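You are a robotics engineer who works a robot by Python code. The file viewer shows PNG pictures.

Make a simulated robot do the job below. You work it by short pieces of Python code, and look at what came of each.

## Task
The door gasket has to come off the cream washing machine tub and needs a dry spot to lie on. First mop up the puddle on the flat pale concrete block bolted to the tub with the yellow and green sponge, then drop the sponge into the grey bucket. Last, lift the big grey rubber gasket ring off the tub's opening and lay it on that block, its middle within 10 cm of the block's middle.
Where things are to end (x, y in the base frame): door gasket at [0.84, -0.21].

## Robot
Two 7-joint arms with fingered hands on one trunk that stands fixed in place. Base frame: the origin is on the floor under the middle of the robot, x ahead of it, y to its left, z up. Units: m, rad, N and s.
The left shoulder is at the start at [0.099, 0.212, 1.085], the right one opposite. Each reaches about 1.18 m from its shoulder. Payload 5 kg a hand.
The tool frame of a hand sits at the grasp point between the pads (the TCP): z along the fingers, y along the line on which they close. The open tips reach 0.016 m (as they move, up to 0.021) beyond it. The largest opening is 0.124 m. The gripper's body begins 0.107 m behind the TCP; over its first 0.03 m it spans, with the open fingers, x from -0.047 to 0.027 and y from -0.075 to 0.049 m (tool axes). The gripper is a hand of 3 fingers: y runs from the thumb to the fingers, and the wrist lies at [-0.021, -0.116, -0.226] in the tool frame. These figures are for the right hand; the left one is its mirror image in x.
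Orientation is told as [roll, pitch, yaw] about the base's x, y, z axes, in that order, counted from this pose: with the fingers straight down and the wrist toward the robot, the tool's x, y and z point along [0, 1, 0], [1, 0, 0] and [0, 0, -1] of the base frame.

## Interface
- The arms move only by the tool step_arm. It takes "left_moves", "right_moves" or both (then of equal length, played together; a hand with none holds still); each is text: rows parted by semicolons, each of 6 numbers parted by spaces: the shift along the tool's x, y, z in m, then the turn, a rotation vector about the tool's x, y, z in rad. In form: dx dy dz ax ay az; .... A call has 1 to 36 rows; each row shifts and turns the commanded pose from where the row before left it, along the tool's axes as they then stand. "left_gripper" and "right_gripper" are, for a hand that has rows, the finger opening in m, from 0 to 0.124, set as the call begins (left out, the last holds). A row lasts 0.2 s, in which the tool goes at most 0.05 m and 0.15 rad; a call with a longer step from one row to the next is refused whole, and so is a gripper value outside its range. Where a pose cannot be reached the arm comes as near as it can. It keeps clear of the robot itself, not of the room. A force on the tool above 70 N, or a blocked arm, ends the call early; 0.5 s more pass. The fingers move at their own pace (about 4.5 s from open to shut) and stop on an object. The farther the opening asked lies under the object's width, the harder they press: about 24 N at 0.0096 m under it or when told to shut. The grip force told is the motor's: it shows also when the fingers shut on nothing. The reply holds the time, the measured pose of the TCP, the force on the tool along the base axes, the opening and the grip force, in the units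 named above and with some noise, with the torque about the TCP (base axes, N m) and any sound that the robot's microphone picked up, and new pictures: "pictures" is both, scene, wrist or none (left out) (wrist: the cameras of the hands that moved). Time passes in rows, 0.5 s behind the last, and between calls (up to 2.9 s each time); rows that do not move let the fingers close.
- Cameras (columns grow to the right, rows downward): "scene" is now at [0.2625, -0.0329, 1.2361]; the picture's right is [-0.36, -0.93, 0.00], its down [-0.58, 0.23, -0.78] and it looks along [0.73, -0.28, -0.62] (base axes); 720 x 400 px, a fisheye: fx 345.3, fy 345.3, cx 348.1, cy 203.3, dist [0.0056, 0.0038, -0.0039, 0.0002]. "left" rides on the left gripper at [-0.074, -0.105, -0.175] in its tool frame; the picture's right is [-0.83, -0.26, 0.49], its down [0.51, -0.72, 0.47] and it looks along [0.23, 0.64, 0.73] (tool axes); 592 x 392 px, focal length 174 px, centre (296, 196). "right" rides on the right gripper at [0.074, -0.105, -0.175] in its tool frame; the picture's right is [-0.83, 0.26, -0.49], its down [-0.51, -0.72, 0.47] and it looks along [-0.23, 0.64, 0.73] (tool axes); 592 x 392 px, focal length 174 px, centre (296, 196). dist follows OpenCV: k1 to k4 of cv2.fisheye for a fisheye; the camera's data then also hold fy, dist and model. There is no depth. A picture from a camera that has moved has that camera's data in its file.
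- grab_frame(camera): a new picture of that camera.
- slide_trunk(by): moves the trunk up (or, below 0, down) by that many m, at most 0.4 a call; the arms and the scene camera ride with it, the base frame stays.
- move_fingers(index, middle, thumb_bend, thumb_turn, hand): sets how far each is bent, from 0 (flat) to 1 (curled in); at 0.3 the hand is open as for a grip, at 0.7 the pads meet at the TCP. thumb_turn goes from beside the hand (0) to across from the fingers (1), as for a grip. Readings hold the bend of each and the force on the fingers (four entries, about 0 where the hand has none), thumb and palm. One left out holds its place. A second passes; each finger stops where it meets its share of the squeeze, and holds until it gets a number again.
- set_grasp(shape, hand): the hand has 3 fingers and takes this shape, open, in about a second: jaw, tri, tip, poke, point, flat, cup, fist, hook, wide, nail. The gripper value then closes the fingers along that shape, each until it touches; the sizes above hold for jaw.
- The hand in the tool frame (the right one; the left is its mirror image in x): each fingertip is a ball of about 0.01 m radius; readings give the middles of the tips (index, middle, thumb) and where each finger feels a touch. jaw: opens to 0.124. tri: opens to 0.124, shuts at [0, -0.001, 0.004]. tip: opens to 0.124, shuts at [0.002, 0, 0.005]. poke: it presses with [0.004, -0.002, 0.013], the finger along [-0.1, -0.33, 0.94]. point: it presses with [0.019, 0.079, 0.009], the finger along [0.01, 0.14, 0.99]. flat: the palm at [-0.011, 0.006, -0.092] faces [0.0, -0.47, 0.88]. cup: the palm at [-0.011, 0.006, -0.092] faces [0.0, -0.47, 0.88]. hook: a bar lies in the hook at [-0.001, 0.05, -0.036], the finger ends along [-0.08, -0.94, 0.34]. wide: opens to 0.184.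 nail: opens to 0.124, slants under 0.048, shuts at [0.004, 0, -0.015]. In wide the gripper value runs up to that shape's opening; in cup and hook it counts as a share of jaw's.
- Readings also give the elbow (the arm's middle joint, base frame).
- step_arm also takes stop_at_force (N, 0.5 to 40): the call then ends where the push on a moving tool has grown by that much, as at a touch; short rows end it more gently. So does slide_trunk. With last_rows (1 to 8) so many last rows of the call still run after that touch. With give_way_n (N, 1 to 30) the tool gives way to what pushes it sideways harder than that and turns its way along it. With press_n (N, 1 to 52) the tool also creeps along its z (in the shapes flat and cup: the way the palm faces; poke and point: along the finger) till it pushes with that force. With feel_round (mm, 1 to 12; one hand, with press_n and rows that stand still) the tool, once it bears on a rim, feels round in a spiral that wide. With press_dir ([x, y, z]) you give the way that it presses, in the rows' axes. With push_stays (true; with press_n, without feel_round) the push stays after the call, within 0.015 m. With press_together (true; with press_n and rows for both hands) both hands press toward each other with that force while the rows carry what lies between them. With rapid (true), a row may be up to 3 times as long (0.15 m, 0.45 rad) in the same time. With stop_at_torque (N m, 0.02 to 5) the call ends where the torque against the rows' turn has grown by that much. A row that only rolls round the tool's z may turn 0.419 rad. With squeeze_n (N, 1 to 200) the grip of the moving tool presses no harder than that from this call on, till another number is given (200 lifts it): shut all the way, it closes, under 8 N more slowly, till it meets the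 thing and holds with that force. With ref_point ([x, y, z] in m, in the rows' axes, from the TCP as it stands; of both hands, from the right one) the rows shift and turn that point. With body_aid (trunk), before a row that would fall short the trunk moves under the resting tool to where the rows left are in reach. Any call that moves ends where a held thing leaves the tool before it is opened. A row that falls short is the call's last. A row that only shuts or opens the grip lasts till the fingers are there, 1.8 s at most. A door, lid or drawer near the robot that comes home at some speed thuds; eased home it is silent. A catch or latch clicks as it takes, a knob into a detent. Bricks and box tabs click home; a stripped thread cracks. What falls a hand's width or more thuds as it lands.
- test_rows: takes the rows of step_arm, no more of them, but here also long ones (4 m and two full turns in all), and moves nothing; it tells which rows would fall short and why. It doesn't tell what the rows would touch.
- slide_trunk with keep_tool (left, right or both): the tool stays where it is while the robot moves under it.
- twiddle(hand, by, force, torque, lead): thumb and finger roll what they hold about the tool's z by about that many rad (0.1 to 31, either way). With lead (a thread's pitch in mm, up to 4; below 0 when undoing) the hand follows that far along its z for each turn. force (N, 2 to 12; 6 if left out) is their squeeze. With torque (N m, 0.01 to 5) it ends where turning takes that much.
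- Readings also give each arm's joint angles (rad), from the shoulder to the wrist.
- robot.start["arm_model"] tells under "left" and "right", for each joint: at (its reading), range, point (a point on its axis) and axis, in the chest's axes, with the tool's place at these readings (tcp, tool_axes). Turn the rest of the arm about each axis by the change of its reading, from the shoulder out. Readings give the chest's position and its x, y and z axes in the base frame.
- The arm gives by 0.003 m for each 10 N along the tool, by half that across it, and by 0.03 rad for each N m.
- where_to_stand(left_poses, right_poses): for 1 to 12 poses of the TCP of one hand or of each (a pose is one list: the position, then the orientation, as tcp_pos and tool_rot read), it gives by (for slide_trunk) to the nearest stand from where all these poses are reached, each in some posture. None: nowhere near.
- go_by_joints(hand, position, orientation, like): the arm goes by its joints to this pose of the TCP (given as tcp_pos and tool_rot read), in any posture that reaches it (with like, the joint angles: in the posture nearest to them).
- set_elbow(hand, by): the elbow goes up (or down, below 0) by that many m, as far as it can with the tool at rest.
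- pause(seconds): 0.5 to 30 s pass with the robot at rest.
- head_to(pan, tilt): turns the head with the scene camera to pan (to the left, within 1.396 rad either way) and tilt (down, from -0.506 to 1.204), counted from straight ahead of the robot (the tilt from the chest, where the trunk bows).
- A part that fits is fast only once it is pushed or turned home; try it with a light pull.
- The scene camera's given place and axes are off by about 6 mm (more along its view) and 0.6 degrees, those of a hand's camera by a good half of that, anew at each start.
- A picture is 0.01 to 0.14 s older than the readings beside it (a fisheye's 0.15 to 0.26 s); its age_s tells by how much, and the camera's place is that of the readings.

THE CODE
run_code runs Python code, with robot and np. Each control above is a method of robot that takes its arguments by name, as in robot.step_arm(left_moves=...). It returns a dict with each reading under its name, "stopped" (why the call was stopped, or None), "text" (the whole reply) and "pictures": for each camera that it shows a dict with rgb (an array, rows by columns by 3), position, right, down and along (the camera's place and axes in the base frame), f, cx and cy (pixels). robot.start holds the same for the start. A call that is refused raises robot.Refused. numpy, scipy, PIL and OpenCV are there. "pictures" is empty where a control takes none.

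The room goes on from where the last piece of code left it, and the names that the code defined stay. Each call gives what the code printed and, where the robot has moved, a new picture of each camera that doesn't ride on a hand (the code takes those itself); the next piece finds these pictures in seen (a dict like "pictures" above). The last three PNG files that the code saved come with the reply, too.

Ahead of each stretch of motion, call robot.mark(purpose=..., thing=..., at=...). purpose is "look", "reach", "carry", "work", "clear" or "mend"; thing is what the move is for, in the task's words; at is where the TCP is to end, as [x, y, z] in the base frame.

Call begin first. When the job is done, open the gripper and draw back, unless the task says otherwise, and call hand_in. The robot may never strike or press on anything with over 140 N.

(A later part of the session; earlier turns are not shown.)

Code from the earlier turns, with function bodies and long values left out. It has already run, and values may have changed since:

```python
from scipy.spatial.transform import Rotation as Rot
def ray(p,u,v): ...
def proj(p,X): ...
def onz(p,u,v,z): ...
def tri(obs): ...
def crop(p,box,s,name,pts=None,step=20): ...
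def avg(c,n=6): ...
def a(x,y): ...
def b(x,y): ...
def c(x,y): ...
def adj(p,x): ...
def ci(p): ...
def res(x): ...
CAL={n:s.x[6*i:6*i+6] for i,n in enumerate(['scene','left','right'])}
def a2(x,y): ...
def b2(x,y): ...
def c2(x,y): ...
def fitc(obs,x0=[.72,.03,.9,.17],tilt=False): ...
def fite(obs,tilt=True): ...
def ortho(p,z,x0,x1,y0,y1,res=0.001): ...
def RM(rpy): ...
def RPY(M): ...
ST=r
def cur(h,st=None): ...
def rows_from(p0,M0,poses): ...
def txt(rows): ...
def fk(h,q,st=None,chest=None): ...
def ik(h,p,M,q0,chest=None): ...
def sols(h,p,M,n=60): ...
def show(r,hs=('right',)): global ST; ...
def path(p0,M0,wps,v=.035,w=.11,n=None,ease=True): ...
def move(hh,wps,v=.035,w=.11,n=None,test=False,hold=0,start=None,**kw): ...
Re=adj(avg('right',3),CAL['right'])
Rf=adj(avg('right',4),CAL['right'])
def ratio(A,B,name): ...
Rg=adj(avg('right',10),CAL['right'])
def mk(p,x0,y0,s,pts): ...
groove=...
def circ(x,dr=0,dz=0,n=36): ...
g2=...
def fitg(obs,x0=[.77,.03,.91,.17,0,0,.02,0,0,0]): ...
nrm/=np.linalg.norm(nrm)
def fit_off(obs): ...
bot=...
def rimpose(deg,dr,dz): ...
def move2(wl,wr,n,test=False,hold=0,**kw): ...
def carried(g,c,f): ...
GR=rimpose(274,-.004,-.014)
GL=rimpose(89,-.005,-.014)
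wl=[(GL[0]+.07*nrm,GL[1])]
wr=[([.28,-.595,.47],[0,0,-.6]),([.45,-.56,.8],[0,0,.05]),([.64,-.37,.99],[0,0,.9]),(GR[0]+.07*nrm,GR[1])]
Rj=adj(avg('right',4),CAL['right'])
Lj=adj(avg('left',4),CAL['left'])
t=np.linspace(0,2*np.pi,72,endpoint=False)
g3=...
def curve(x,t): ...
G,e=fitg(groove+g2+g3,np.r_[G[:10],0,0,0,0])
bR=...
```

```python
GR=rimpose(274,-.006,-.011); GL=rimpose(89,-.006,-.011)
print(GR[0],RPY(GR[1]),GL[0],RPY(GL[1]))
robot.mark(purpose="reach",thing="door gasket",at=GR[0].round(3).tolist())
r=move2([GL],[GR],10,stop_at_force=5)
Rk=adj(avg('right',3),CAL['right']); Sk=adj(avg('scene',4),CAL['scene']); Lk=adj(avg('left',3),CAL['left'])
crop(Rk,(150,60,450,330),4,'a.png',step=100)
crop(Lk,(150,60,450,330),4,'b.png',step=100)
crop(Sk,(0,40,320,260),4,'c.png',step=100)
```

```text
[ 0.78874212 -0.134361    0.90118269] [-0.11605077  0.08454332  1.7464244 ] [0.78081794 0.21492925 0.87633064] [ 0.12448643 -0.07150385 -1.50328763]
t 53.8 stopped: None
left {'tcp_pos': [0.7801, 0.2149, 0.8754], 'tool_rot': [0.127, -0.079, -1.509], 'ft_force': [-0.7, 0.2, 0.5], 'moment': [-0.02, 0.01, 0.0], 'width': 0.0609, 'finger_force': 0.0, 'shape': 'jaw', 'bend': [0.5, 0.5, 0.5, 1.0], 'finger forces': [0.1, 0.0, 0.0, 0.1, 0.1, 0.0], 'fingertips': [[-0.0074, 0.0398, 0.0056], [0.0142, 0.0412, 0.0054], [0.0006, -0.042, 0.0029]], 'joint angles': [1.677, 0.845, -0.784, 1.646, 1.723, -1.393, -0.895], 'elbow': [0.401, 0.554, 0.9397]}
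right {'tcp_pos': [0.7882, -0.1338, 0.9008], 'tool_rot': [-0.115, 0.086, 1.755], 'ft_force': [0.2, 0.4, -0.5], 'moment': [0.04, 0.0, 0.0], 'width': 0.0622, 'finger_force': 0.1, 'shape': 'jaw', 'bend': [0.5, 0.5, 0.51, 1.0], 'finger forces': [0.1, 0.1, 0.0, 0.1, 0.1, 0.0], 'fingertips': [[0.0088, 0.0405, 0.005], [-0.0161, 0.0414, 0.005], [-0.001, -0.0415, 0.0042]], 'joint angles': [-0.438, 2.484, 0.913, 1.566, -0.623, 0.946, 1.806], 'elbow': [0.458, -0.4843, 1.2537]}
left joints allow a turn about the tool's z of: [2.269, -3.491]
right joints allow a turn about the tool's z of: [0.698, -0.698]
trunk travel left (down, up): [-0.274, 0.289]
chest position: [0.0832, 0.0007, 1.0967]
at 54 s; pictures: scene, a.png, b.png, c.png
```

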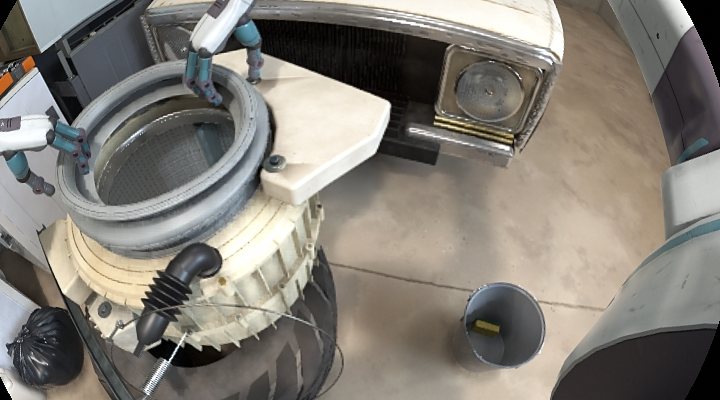

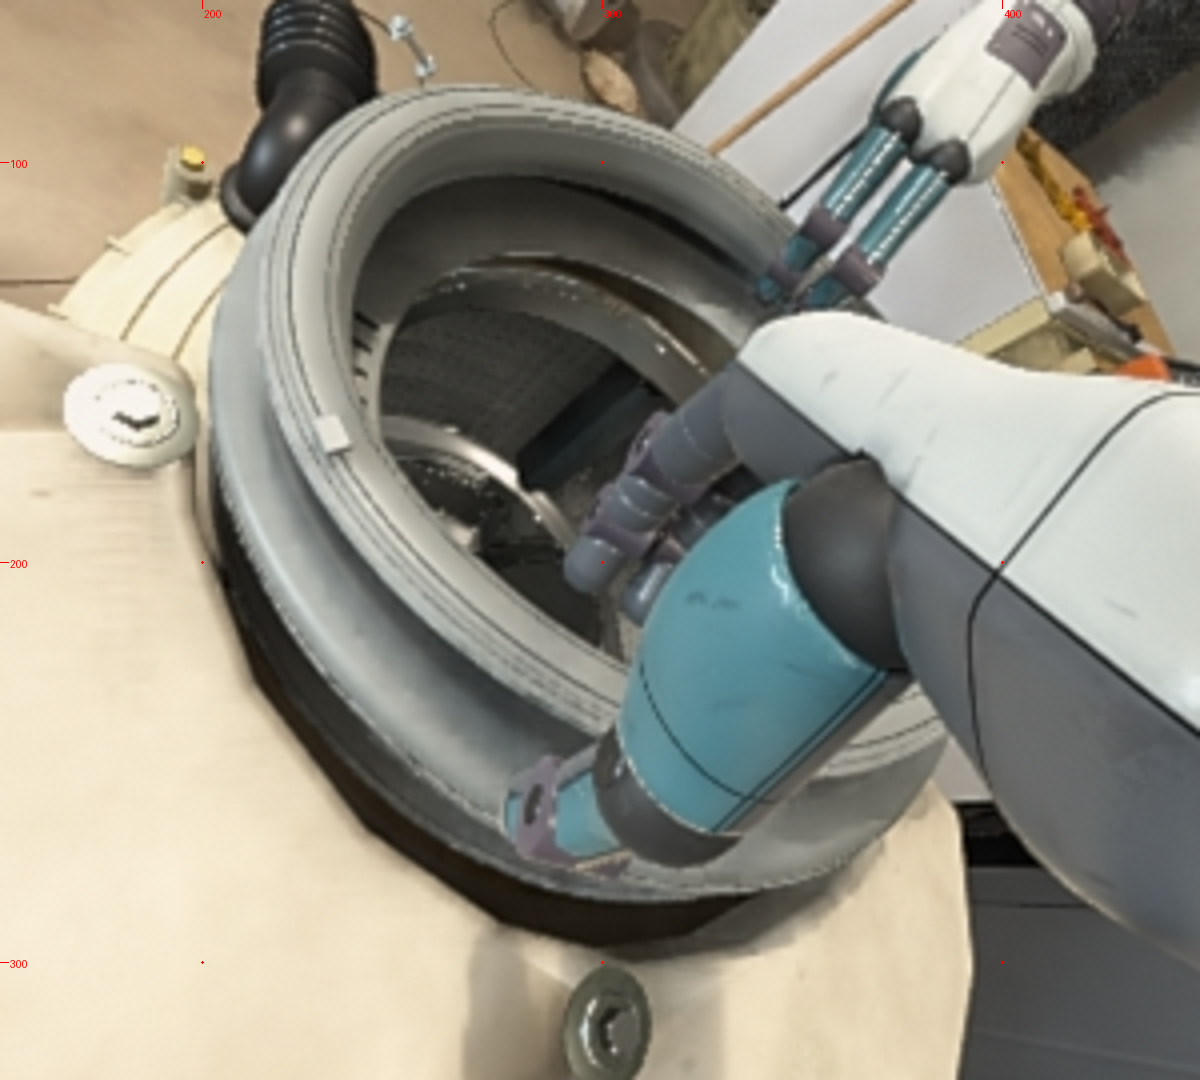

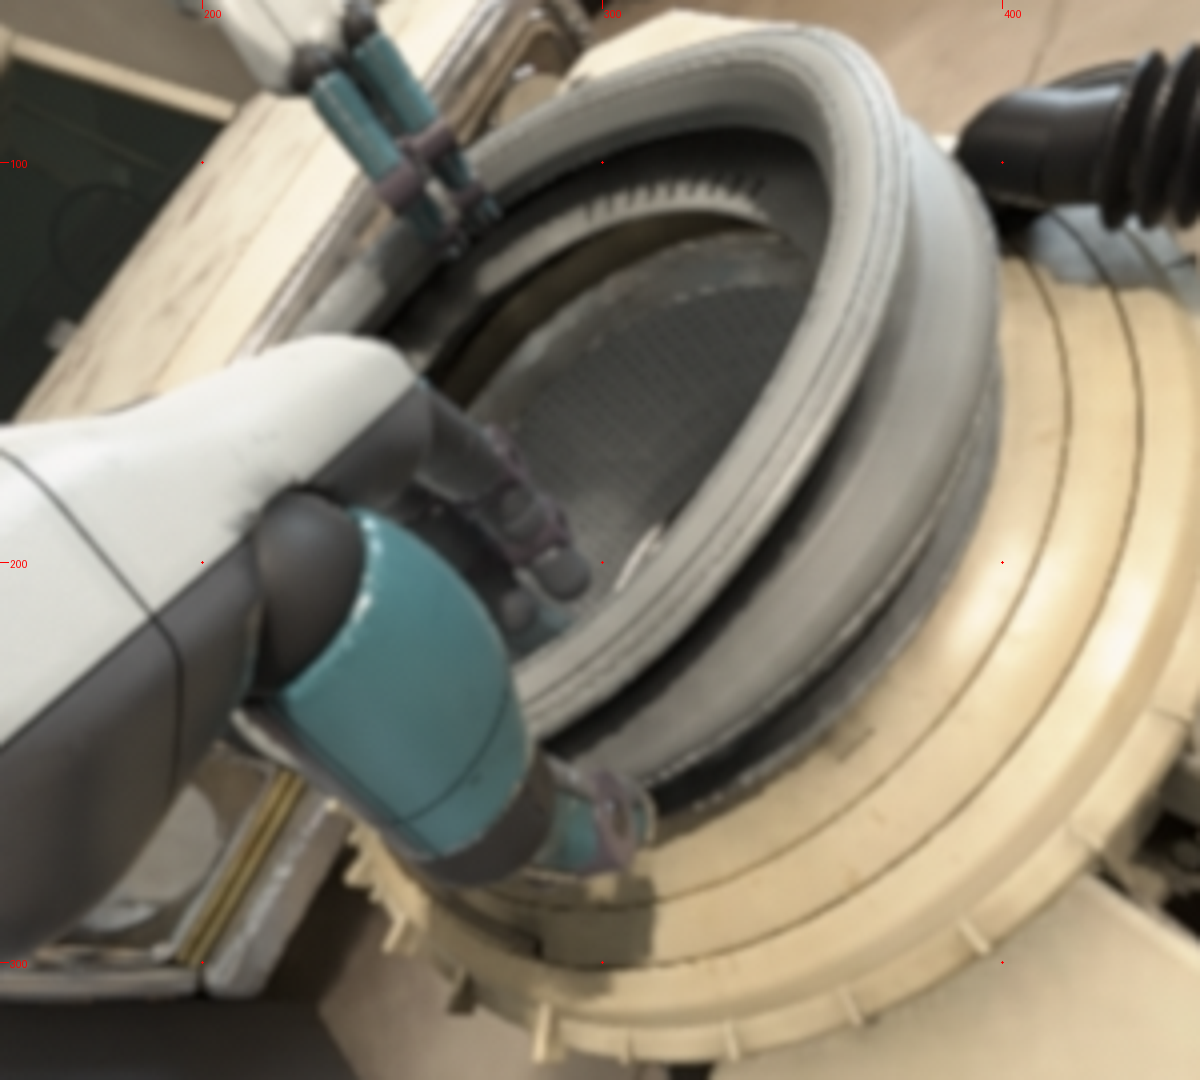

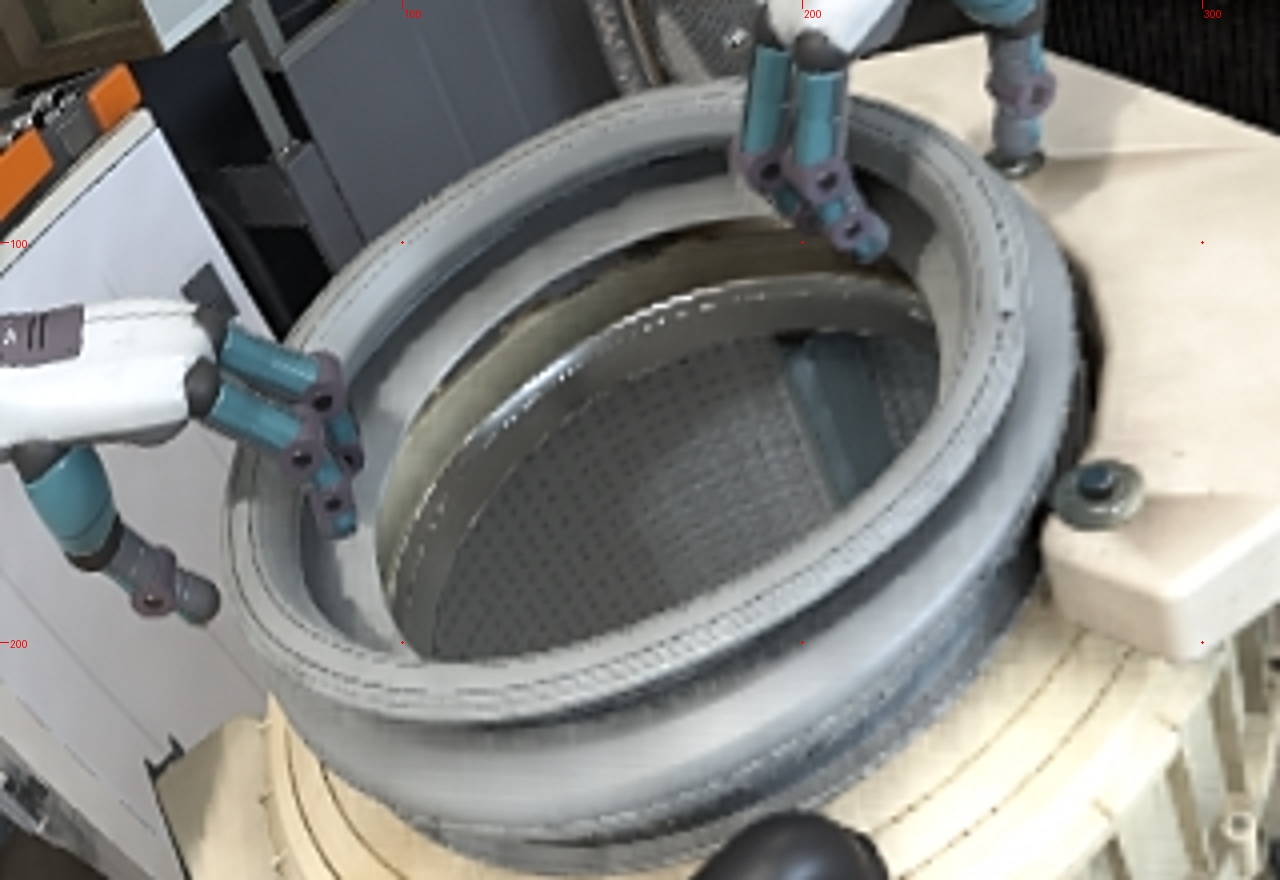

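```python
def sect(views,xp):
    A=[];B=[]
    for obs in views:
        p=obs[0][0]; uv=np.array([o[1:] for o in obs]); s=np.r_[0,np.cumsum(np.linalg.norm(np.diff(uv,axis=0),axis=1))]
        from scipy.interpolate import CubicSpline
        uvs=CubicSpline(s,uv)(np.linspace(0,s[-1],300)); ys=[]
        for z in (.88,.92):
            Q=np.array([onz(p,u,v,z) for u,v in uvs]); i=np.argmin(abs(Q[:,0]-xp)); ys.append((Q[i,1],Q[i,0]))
        print(np.round(ys,4).tolist())
        k=(ys[1][0]-ys[0][0])/.04; w=1/np.hypot(1,k); A.append([w,-k*w]); B.append((ys[0][0]-k*.88)*w)
    x=np.linalg.lstsq(np.array(A),np.array(B),rcond=None)[0]; print('y,z',x,(np.array(A)@x-B).round(4))
sect([mk(Rk,150,60,4,[(340,465),(420,560),(520,642),(620,708)]),mk(Rj,185,95,6,[(580,910),(450,835),(330,730),(240,610)]),
 mk(Re,0,0,4,[(500,655),(750,598),(900,515),(1000,400),(1027,290)]),mk(Rg,0,0,5,[(800,583),(950,522),(1060,440),(1113,330)]),
 mk(Rf,0,0,4,[(150,1147),(400,995),(600,848),(780,690),(870,540),(902,400)]),[a2(*q) for q in [(860,135),(1000,205),(1108,400),(1060,570)]],[b2(*q) for q in [(1012,600),(960,370),(800,205),(500,112)]]],.785)
for hh in ('left','right'):
    p,M=cur(hh); print(hh,(p+np.array(ST[hh+'_fingertips'])@M.T).round(4))
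sect([mk(Lk,150,60,4,[(525,725),(600,675),(690,575),(780,440),(840,320)]),mk(Lj,240,80,6,[(330,1018),(450,968),(570,880),(680,755),(770,620)]),[a2(*q) for q in [(125,665),(103,580),(135,440),(215,312)]],[c2(*q) for q in [(0,184),(150,122),(340,101),(520,115),(700,175)]]],.77)
```

```text
[[-0.123, 0.7852], [-0.1443, 0.7849]]
[[-0.1277, 0.7851], [-0.1427, 0.785]]
[[-0.1282, 0.7854], [-0.1407, 0.7849]]
[[-0.1218, 0.7851], [-0.1444, 0.785]]
[[-0.1291, 0.7852], [-0.1415, 0.7846]]
[[-0.1479, 0.7846], [-0.1322, 0.785]]
[[-0.1555, 0.7852], [-0.14, 0.7846]]
y,z [-0.1392086   0.91152228] [ 0.0005  0.0003 -0.0011  0.0003 -0.0003 -0.0034  0.0038]
left [[0.776  0.1744 0.8721]
 [0.7974 0.1745 0.8751]
 [0.7785 0.2565 0.8693]]
right [[ 0.7729 -0.0961  0.8914]
 [ 0.797  -0.0905  0.8941]
 [ 0.7973 -0.1745  0.9003]]
[[0.2195, 0.77], [0.2495, 0.7664]]
[[0.2164, 0.7702], [0.2394, 0.77]]
[[0.2308, 0.7698], [0.207, 0.7697]]
[[0.2263, 0.77], [0.1767, 0.77]]
y,z [0.22289638 0.88648134] [-0.0011  0.0024 -0.0034  0.0029]
at 54 s; pictures: none, as the robot has not moved
```

```python
robot.mark(purpose="reach",thing="door gasket",at=GR[0].round(3).tolist())
z=";".join(["0 0 0 0 0 0"]*9)
r=robot.step_arm(left_moves=z,right_moves=z,left_gripper=0.0,right_gripper=0.0,squeeze_n=200); show(r,('left','right'))
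Rl=adj(avg('right',3),CAL['right']); Sl=adj(avg('scene',4),CAL['scene']); Ll=adj(avg('left',3),CAL['left'])
crop(Rl,(150,60,450,330),4,'a.png',step=100)
crop(Ll,(150,60,450,330),4,'b.png',step=100)
crop(Sl,(0,40,320,260),4,'c.png',step=100)
```

```text
t 57.9 stopped: None
left {'tcp_pos': [0.7802, 0.2128, 0.8778], 'tool_rot': [0.129, -0.09, -1.511], 'ft_force': [-1.8, -3.7, 1.1], 'mean force': [-0.32, -2.23, 0.73], 'moment': [-0.36, 0.04, -0.07], 'width': 0.0186, 'finger_force': 24.6, 'shape': 'jaw', 'bend': [0.61, 0.62, 0.63, 1.0], 'finger forces': [0.0, 0.1, 0.0, 0.0, 0.1, 0.1], 'fingertips': [[-0.008, 0.0205, 0.0074], [0.0165, 0.0199, 0.0061], [0.0, -0.0173, 0.0022]], 'joint angles': [1.676, 0.843, -0.78, 1.642, 1.731, -1.391, -0.901], 'elbow': [0.4014, 0.5529, 0.9406]}
right {'tcp_pos': [0.7873, -0.1321, 0.9029], 'tool_rot': [-0.113, 0.073, 1.756], 'ft_force': [0.1, 3.5, 0.9], 'mean force': [0.19, 1.96, 0.44], 'moment': [0.31, 0.09, 0.05], 'width': 0.0153, 'finger_force': 23.8, 'shape': 'jaw', 'bend': [0.64, 0.64, 0.63, 1.0], 'finger forces': [0.0, 0.0, 0.0, 0.0, 0.1, 0.0], 'fingertips': [[0.0089, 0.0178, 0.0063], [-0.0144, 0.0176, 0.0057], [-0.0001, -0.019, 0.0027]], 'joint angles': [-0.443, 2.48, 0.918, 1.562, -0.616, 0.948, 1.801], 'elbow': [0.454, -0.4814, 1.2548]}
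left joints allow a turn about the tool's z of: [2.269, -3.491]
right joints allow a turn about the tool's z of: [0.698, -0.698]
trunk travel left (down, up): [-0.274, 0.289]
chest position: [0.0831, 0.0007, 1.0967]
at 58 s; pictures: scene, a.png, b.png, c.png
```

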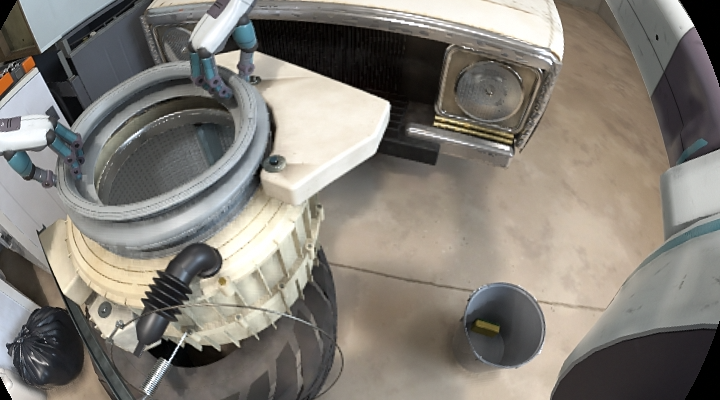

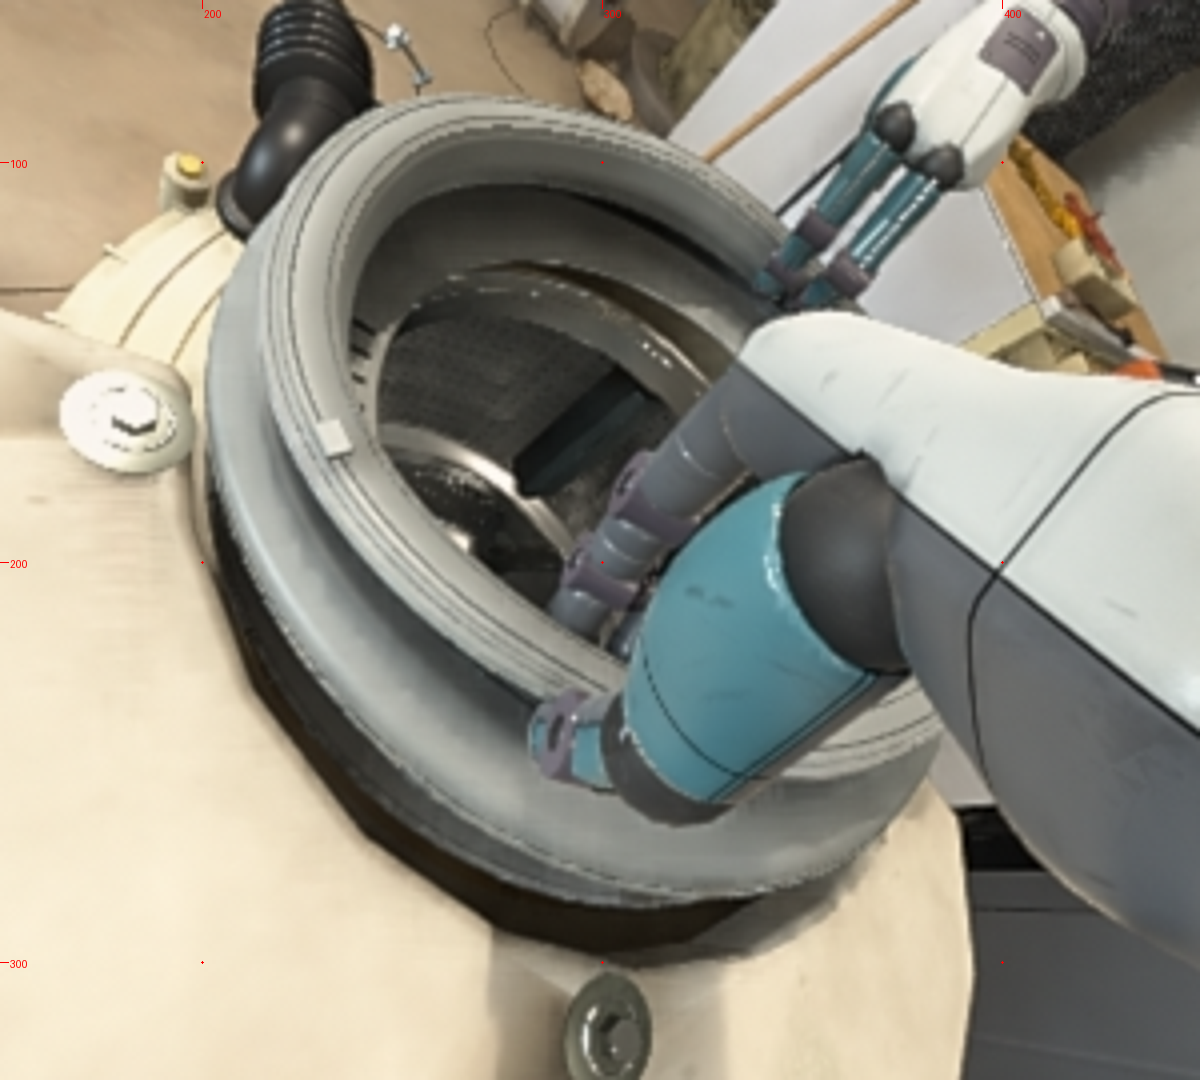

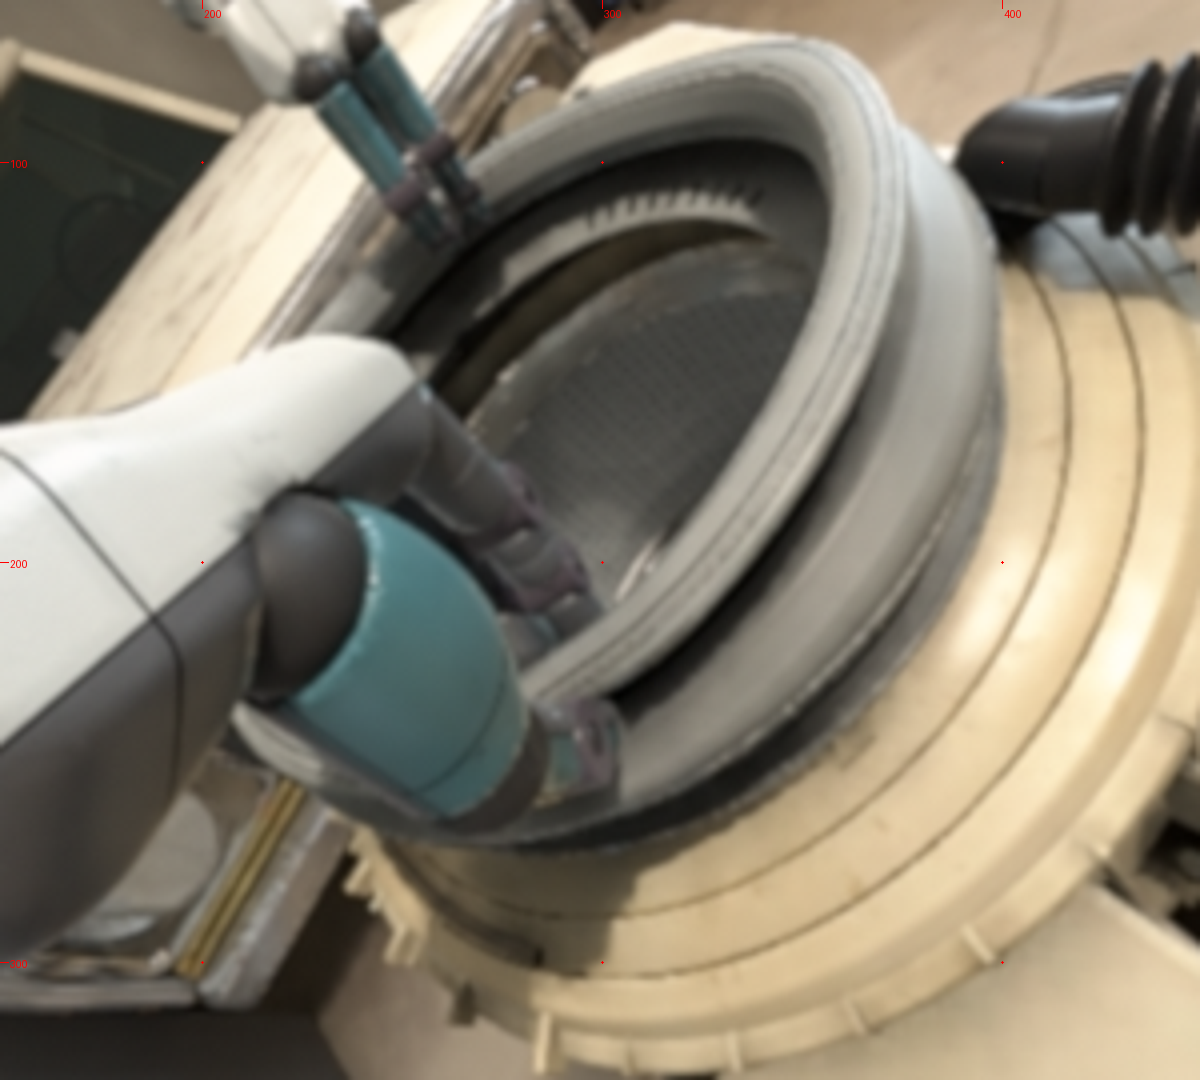

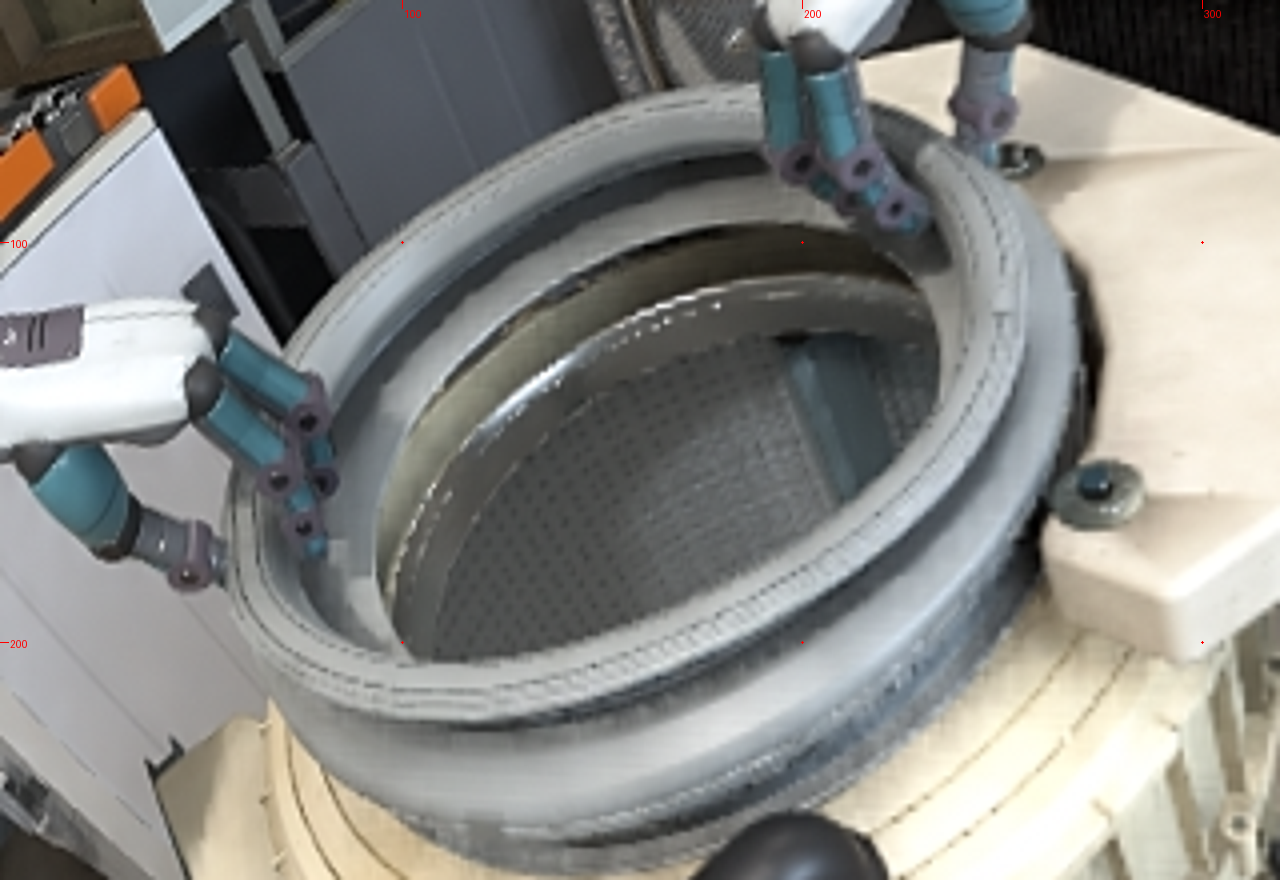

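```python
def both(shifts,rots,test=False,**kw):
    c0=(cur('left')[0]+cur('right')[0])/2; a={}
    for hh in ('left','right'):
        p0,M0=cur(hh); ps=[]
        for s,w in zip(shifts,rots):
            Rr=Rot.from_rotvec(w).as_matrix(); ps.append((c0+np.array(s)+Rr@(p0-c0),Rr@M0))
        a[hh+'_moves']=txt(rows_from(p0,M0,ps))
    if test: 
        t=robot.test_rows(**a)['text']; print(t); return t
    r=robot.step_arm(**a,**kw); show(r,('left','right')); return r
n=16; f=np.linspace(0,1,n+1)[1:]
wlev=np.array([.06,.115,0])
sh=[[0,0,.09*x] for x in f]; ro=[wlev*np.clip((x-.15)/.75,0,1) for x in f]
t=both(sh,ro,test=True)
if 'every row' in t:
    robot.mark(purpose="carry",thing="door gasket",at=[.788,-.132,.982])
    r=both(sh,ro,stop_at_force=22)
    Rm=adj(avg('right',3),CAL['right']); Sm=adj(avg('scene',4),CAL['scene']); Lm=adj(avg('left',3),CAL['left'])
    crop(Rm,(100,40,450,330),4,'a.png',step=100)
    crop(Lm,(150,40,480,330),4,'b.png',step=100)
    crop(Sm,(0,0,340,260),4,'c.png',step=100)
```

```text
every row is in reach
left fingertips at the last pose, as now bent (base frame): [[0.774, 0.192, 0.969], [0.798, 0.193, 0.971], [0.779, 0.23, 0.974]]
right fingertips at the last pose, as now bent (base frame): [[0.776, -0.117, 0.974], [0.8, -0.113, 0.974], [0.792, -0.152, 0.977]]
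t 60.8 stopped: stopped in row 9 (left hand): the force on the tool changed by as much as was asked; the commanded pose now lies on the row's line, as far along as the tool got
left {'tcp_pos': [0.7746, 0.2075, 0.9117], 'tool_rot': [0.068, -0.063, -1.517], 'ft_force': [-5.8, -4.2, -7.7], 'moment': [-0.33, -0.05, -0.14], 'width': 0.0168, 'finger_force': 23.9, 'shape': 'jaw', 'bend': [0.62, 0.62, 0.64, 1.0], 'finger forces': [0.0, 0.0, 0.1, 0.0, 0.0, 0.0], 'fingertips': [[-0.0078, 0.0199, 0.0061], [0.0165, 0.0199, 0.0061], [-0.0028, -0.0153, 0.0019]], 'joint angles': [1.744, 0.813, -0.78, 1.616, 1.752, -1.491, -0.838], 'elbow': [0.4206, 0.5424, 0.9563]}
right {'tcp_pos': [0.7828, -0.1321, 0.9284], 'tool_rot': [-0.062, 0.034, 1.762], 'ft_force': [-5.2, 2.2, -7.7], 'moment': [0.32, -0.04, 0.11], 'width': 0.014, 'finger_force': 24.0, 'shape': 'jaw', 'bend': [0.63, 0.64, 0.64, 1.0], 'finger forces': [0.0, 0.0, 0.1, 0.1, 0.1, 0.0], 'fingertips': [[0.0089, 0.0178, 0.0063], [-0.0144, 0.0176, 0.0057], [0.0029, -0.018, 0.003]], 'joint angles': [-0.428, 2.482, 0.932, 1.529, -0.543, 1.026, 1.792], 'elbow': [0.4557, -0.4821, 1.2631]}
left joints allow a turn about the tool's z of: [2.269, -3.491]
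right joints allow a turn about the tool's z of: [0.873, -0.698]
trunk travel left (down, up): [-0.274, 0.29]
chest position: [0.0834, 0.0005, 1.0967]
stopped in row 9 (left hand): the force on the tool changed by as much as was asked; the commanded pose now lies on the row's line, as far along as the tool got
at 61 s; pictures: scene, a.png, b.png, c.png
```

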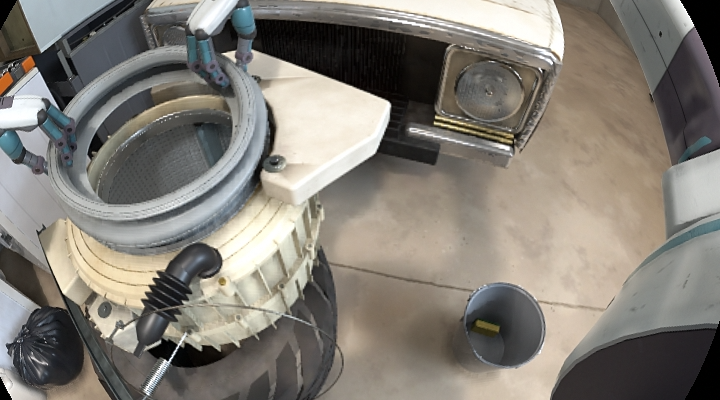

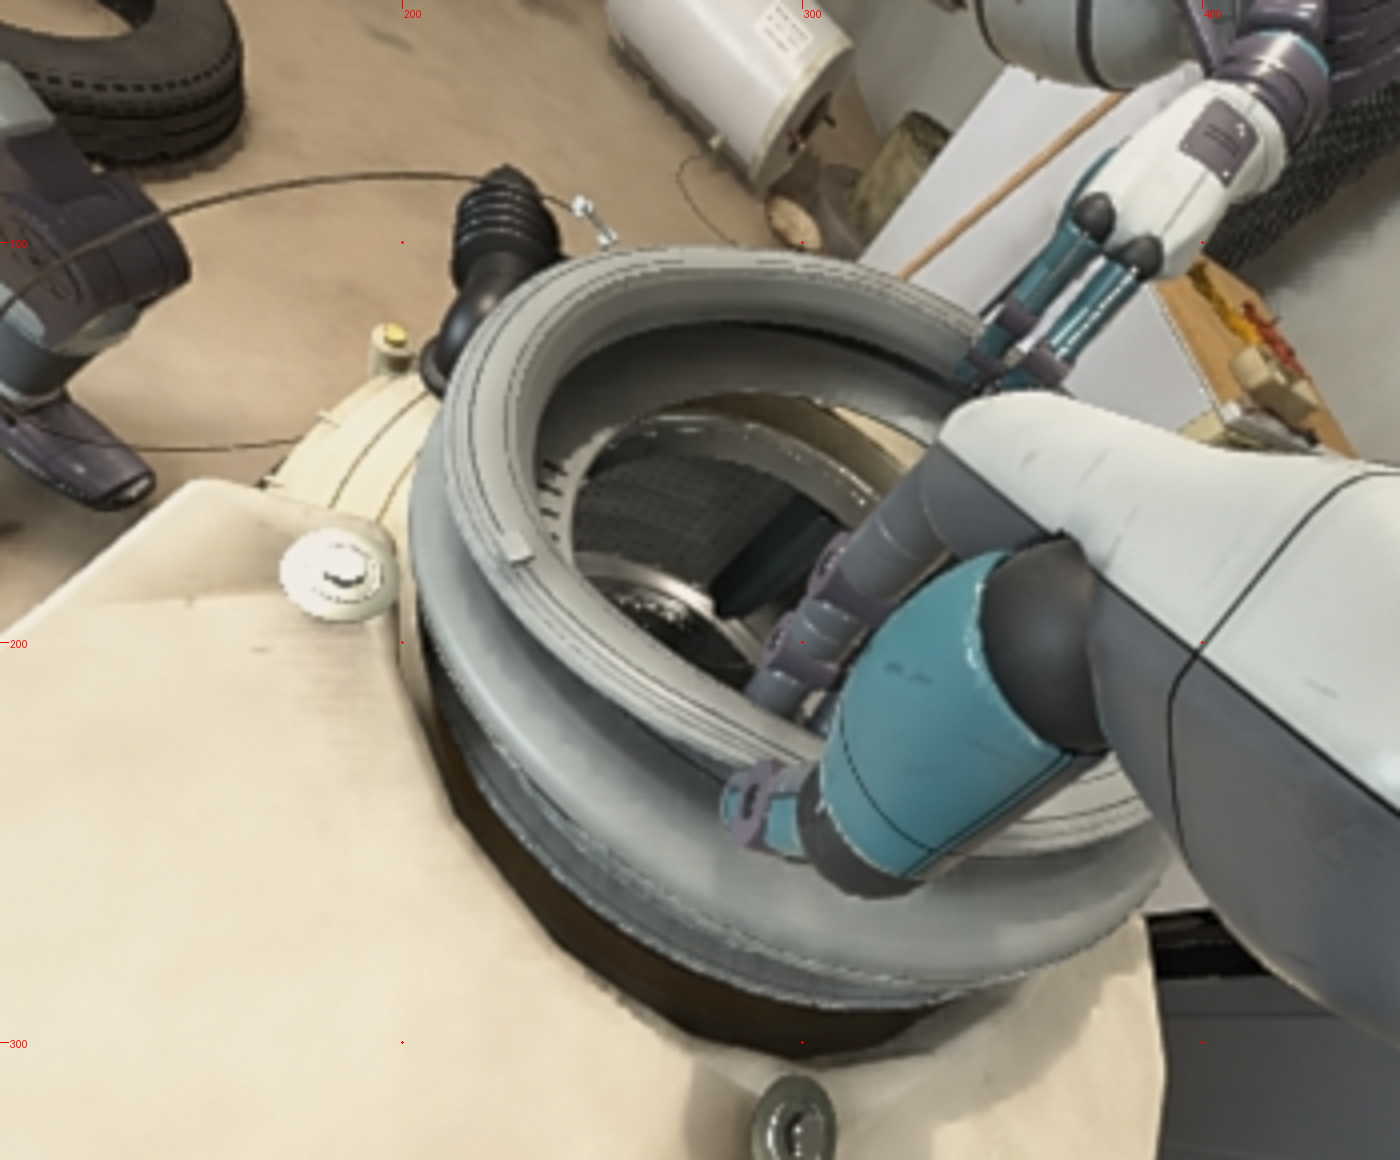

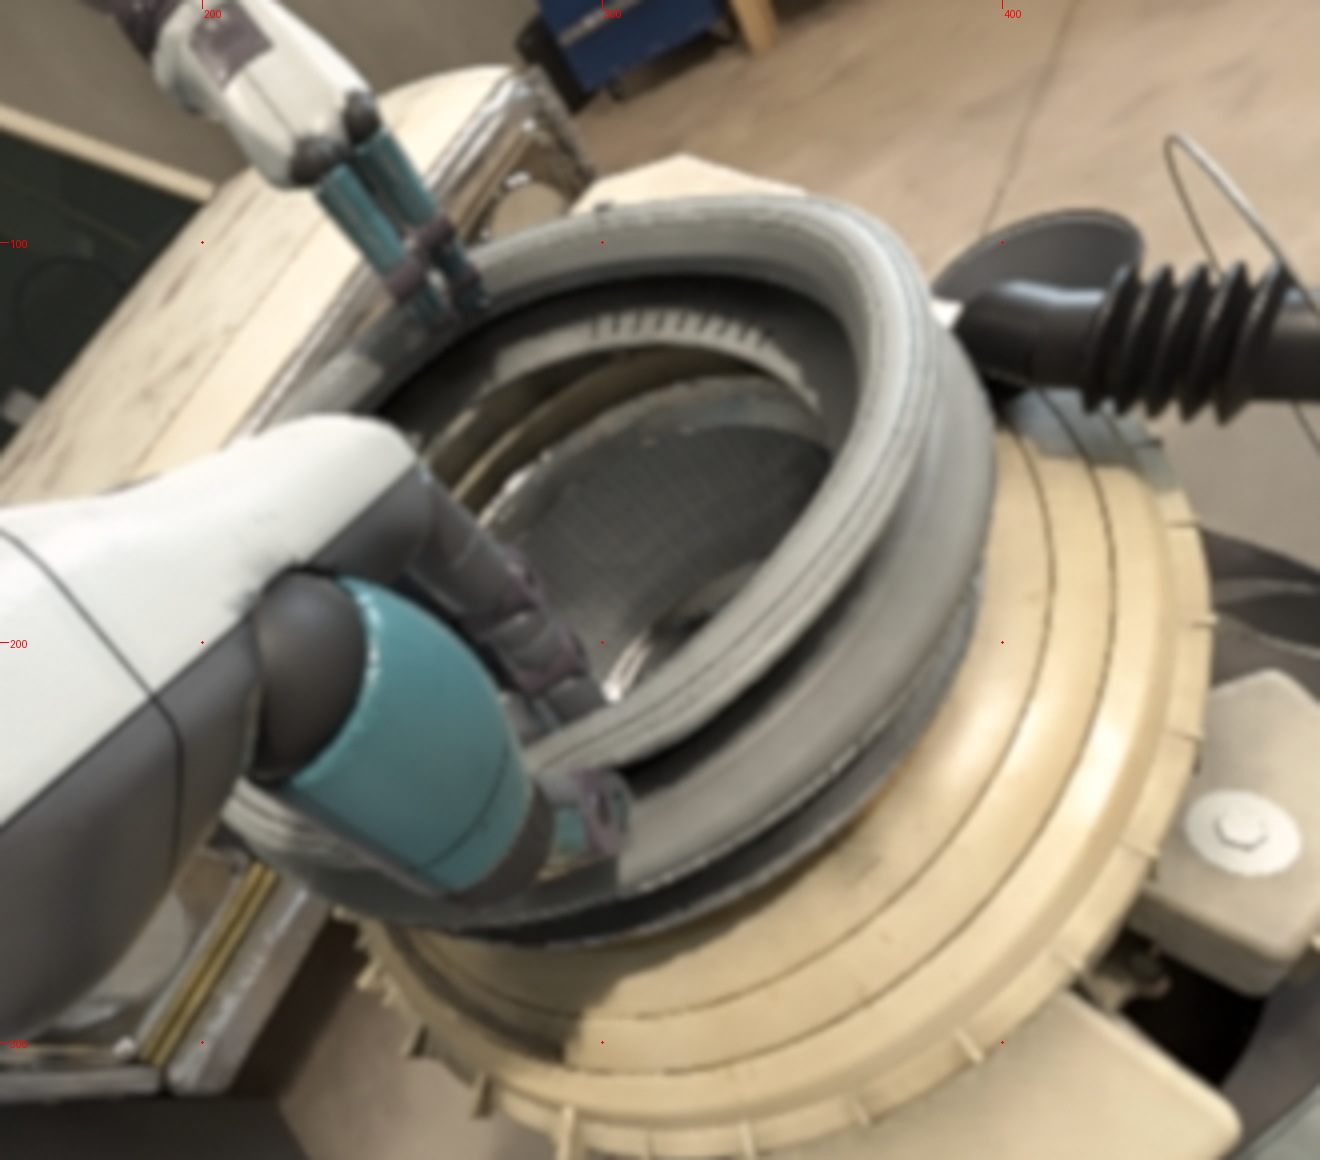

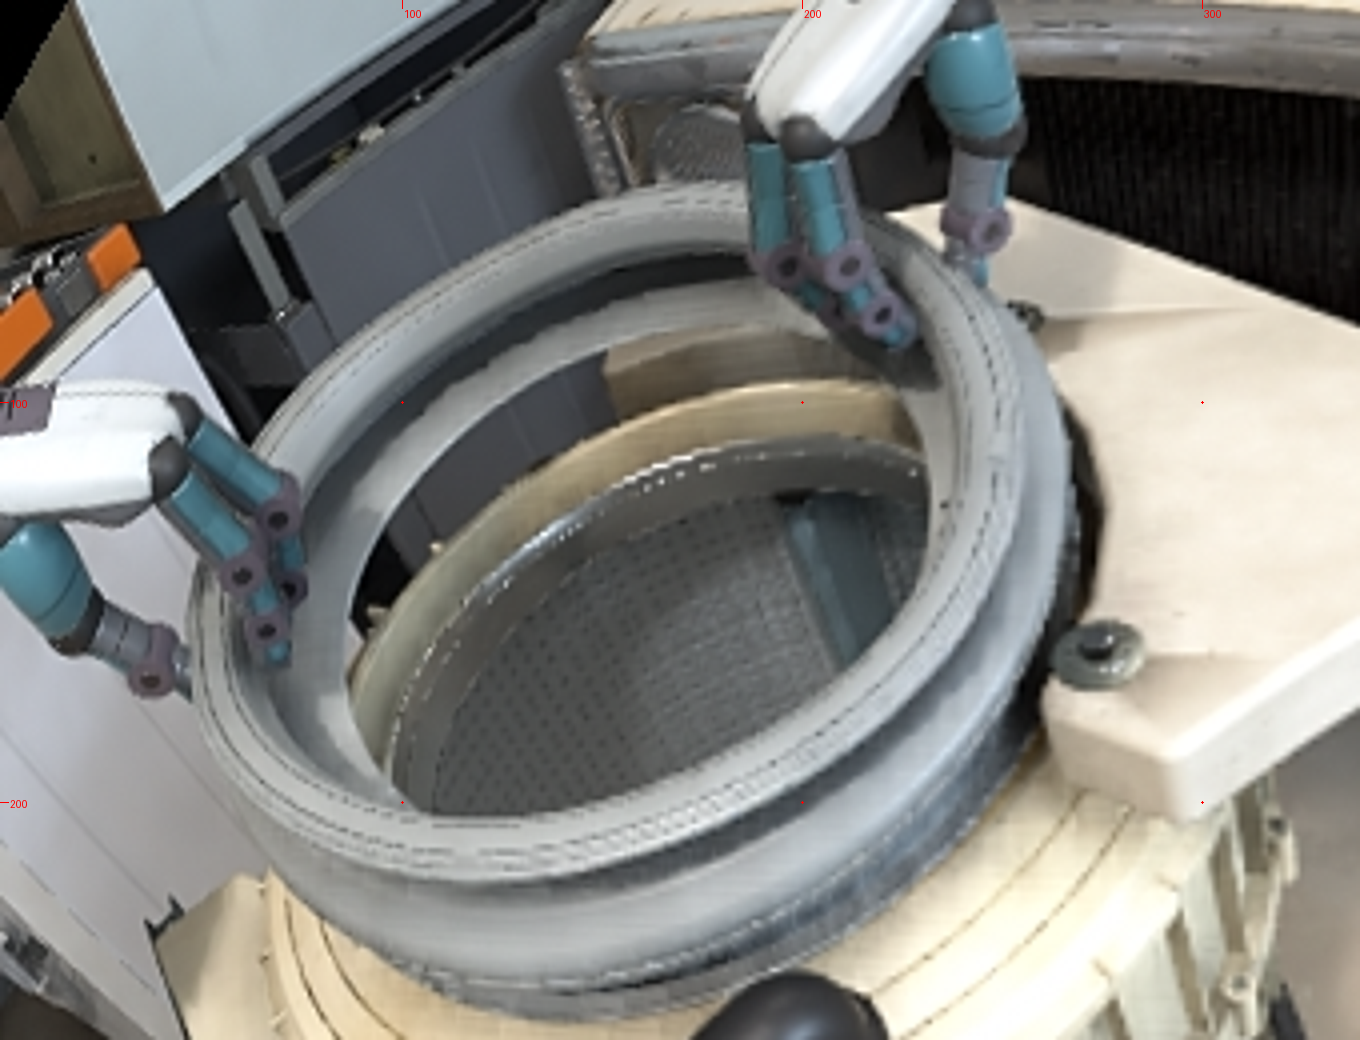

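```python
Sm=adj(avg('scene',8),CAL['scene']); Rm=adj(avg('right',8),CAL['right']); Lm=adj(avg('left',8),CAL['left'])
def gam(p,g=.6):
    q=dict(p); q['rgb']=(255*(p['rgb']/255.)**g).astype(np.uint8); return q
A=np.vstack([Sk['rgb'][170:290,60:290],Sm['rgb'][170:290,60:290]])
crop(A,(0,0,230,240),5,'a.png',step=20)
crop(gam(Rm,.7),(180,70,350,220),7,'b.png',step=100)
crop(gam(Lm,.7),(250,80,440,230),7,'c.png',step=100)
gm=mk(Sm,0,0,4,[(203,620),(215,720),(310,825),(470,853),(700,795),(880,665),(985,510),(1000,400),(690,205),(500,255),(330,375)])+\
 mk(Rm,100,40,4,[(760,738),(640,678),(540,580),(478,450),(475,370),(540,295),(680,260),(850,278)])+\
 mk(Lm,150,40,4,[(600,742),(700,680),(800,585),(880,460),(905,350),(880,250),(800,212),(600,225)])
Gm,e=fitg(gm,G[:10]); print(Gm.round(4),e)
print(np.c_[np.arange(0,360,30),curve(Gm,np.radians(np.arange(0,360,30))),curve(G,np.radians(np.arange(0,360,30)))].round(3))
```

```text
[ 0.7544  0.0391  0.9299  0.1666 -0.0102  0.0113  0.043  -0.0032  0.0016
 -0.0023] [-0.3 -0.9 -3.1 -1.7  0.7  3.1  1.9 -0.3 -1.3  1.2 -0.   1.3 -0.6 -0.3
 -0.9 -3.8 -2.5 -0.1  2.8  0.4  0.3  0.6  0.5  0.6 -0.1  7.3  9.5]
[[  0.      0.911   0.039   0.974   0.949   0.04    0.927]
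 [ 30.      0.903   0.125   0.964   0.934   0.131   0.92 ]
 [ 60.      0.845   0.196   0.946   0.869   0.201   0.903]
 [ 90.      0.754   0.216   0.925   0.776   0.221   0.886]
 [120.      0.673   0.179   0.907   0.69    0.189   0.885]
 [150.      0.623   0.115   0.894   0.631   0.123   0.89 ]
 [180.      0.598   0.039   0.888   0.604   0.04    0.887]
 [210.      0.606  -0.047   0.893   0.618  -0.051   0.883]
 [240.      0.664  -0.118   0.908   0.682  -0.123   0.892]
 [270.      0.754  -0.138   0.931   0.776  -0.141   0.91 ]
 [300.      0.835  -0.101   0.955   0.861  -0.108   0.923]
 [330.      0.886  -0.037   0.971   0.92   -0.044   0.926]]
at 61 s; pictures: a.png, b.png, c.png
```

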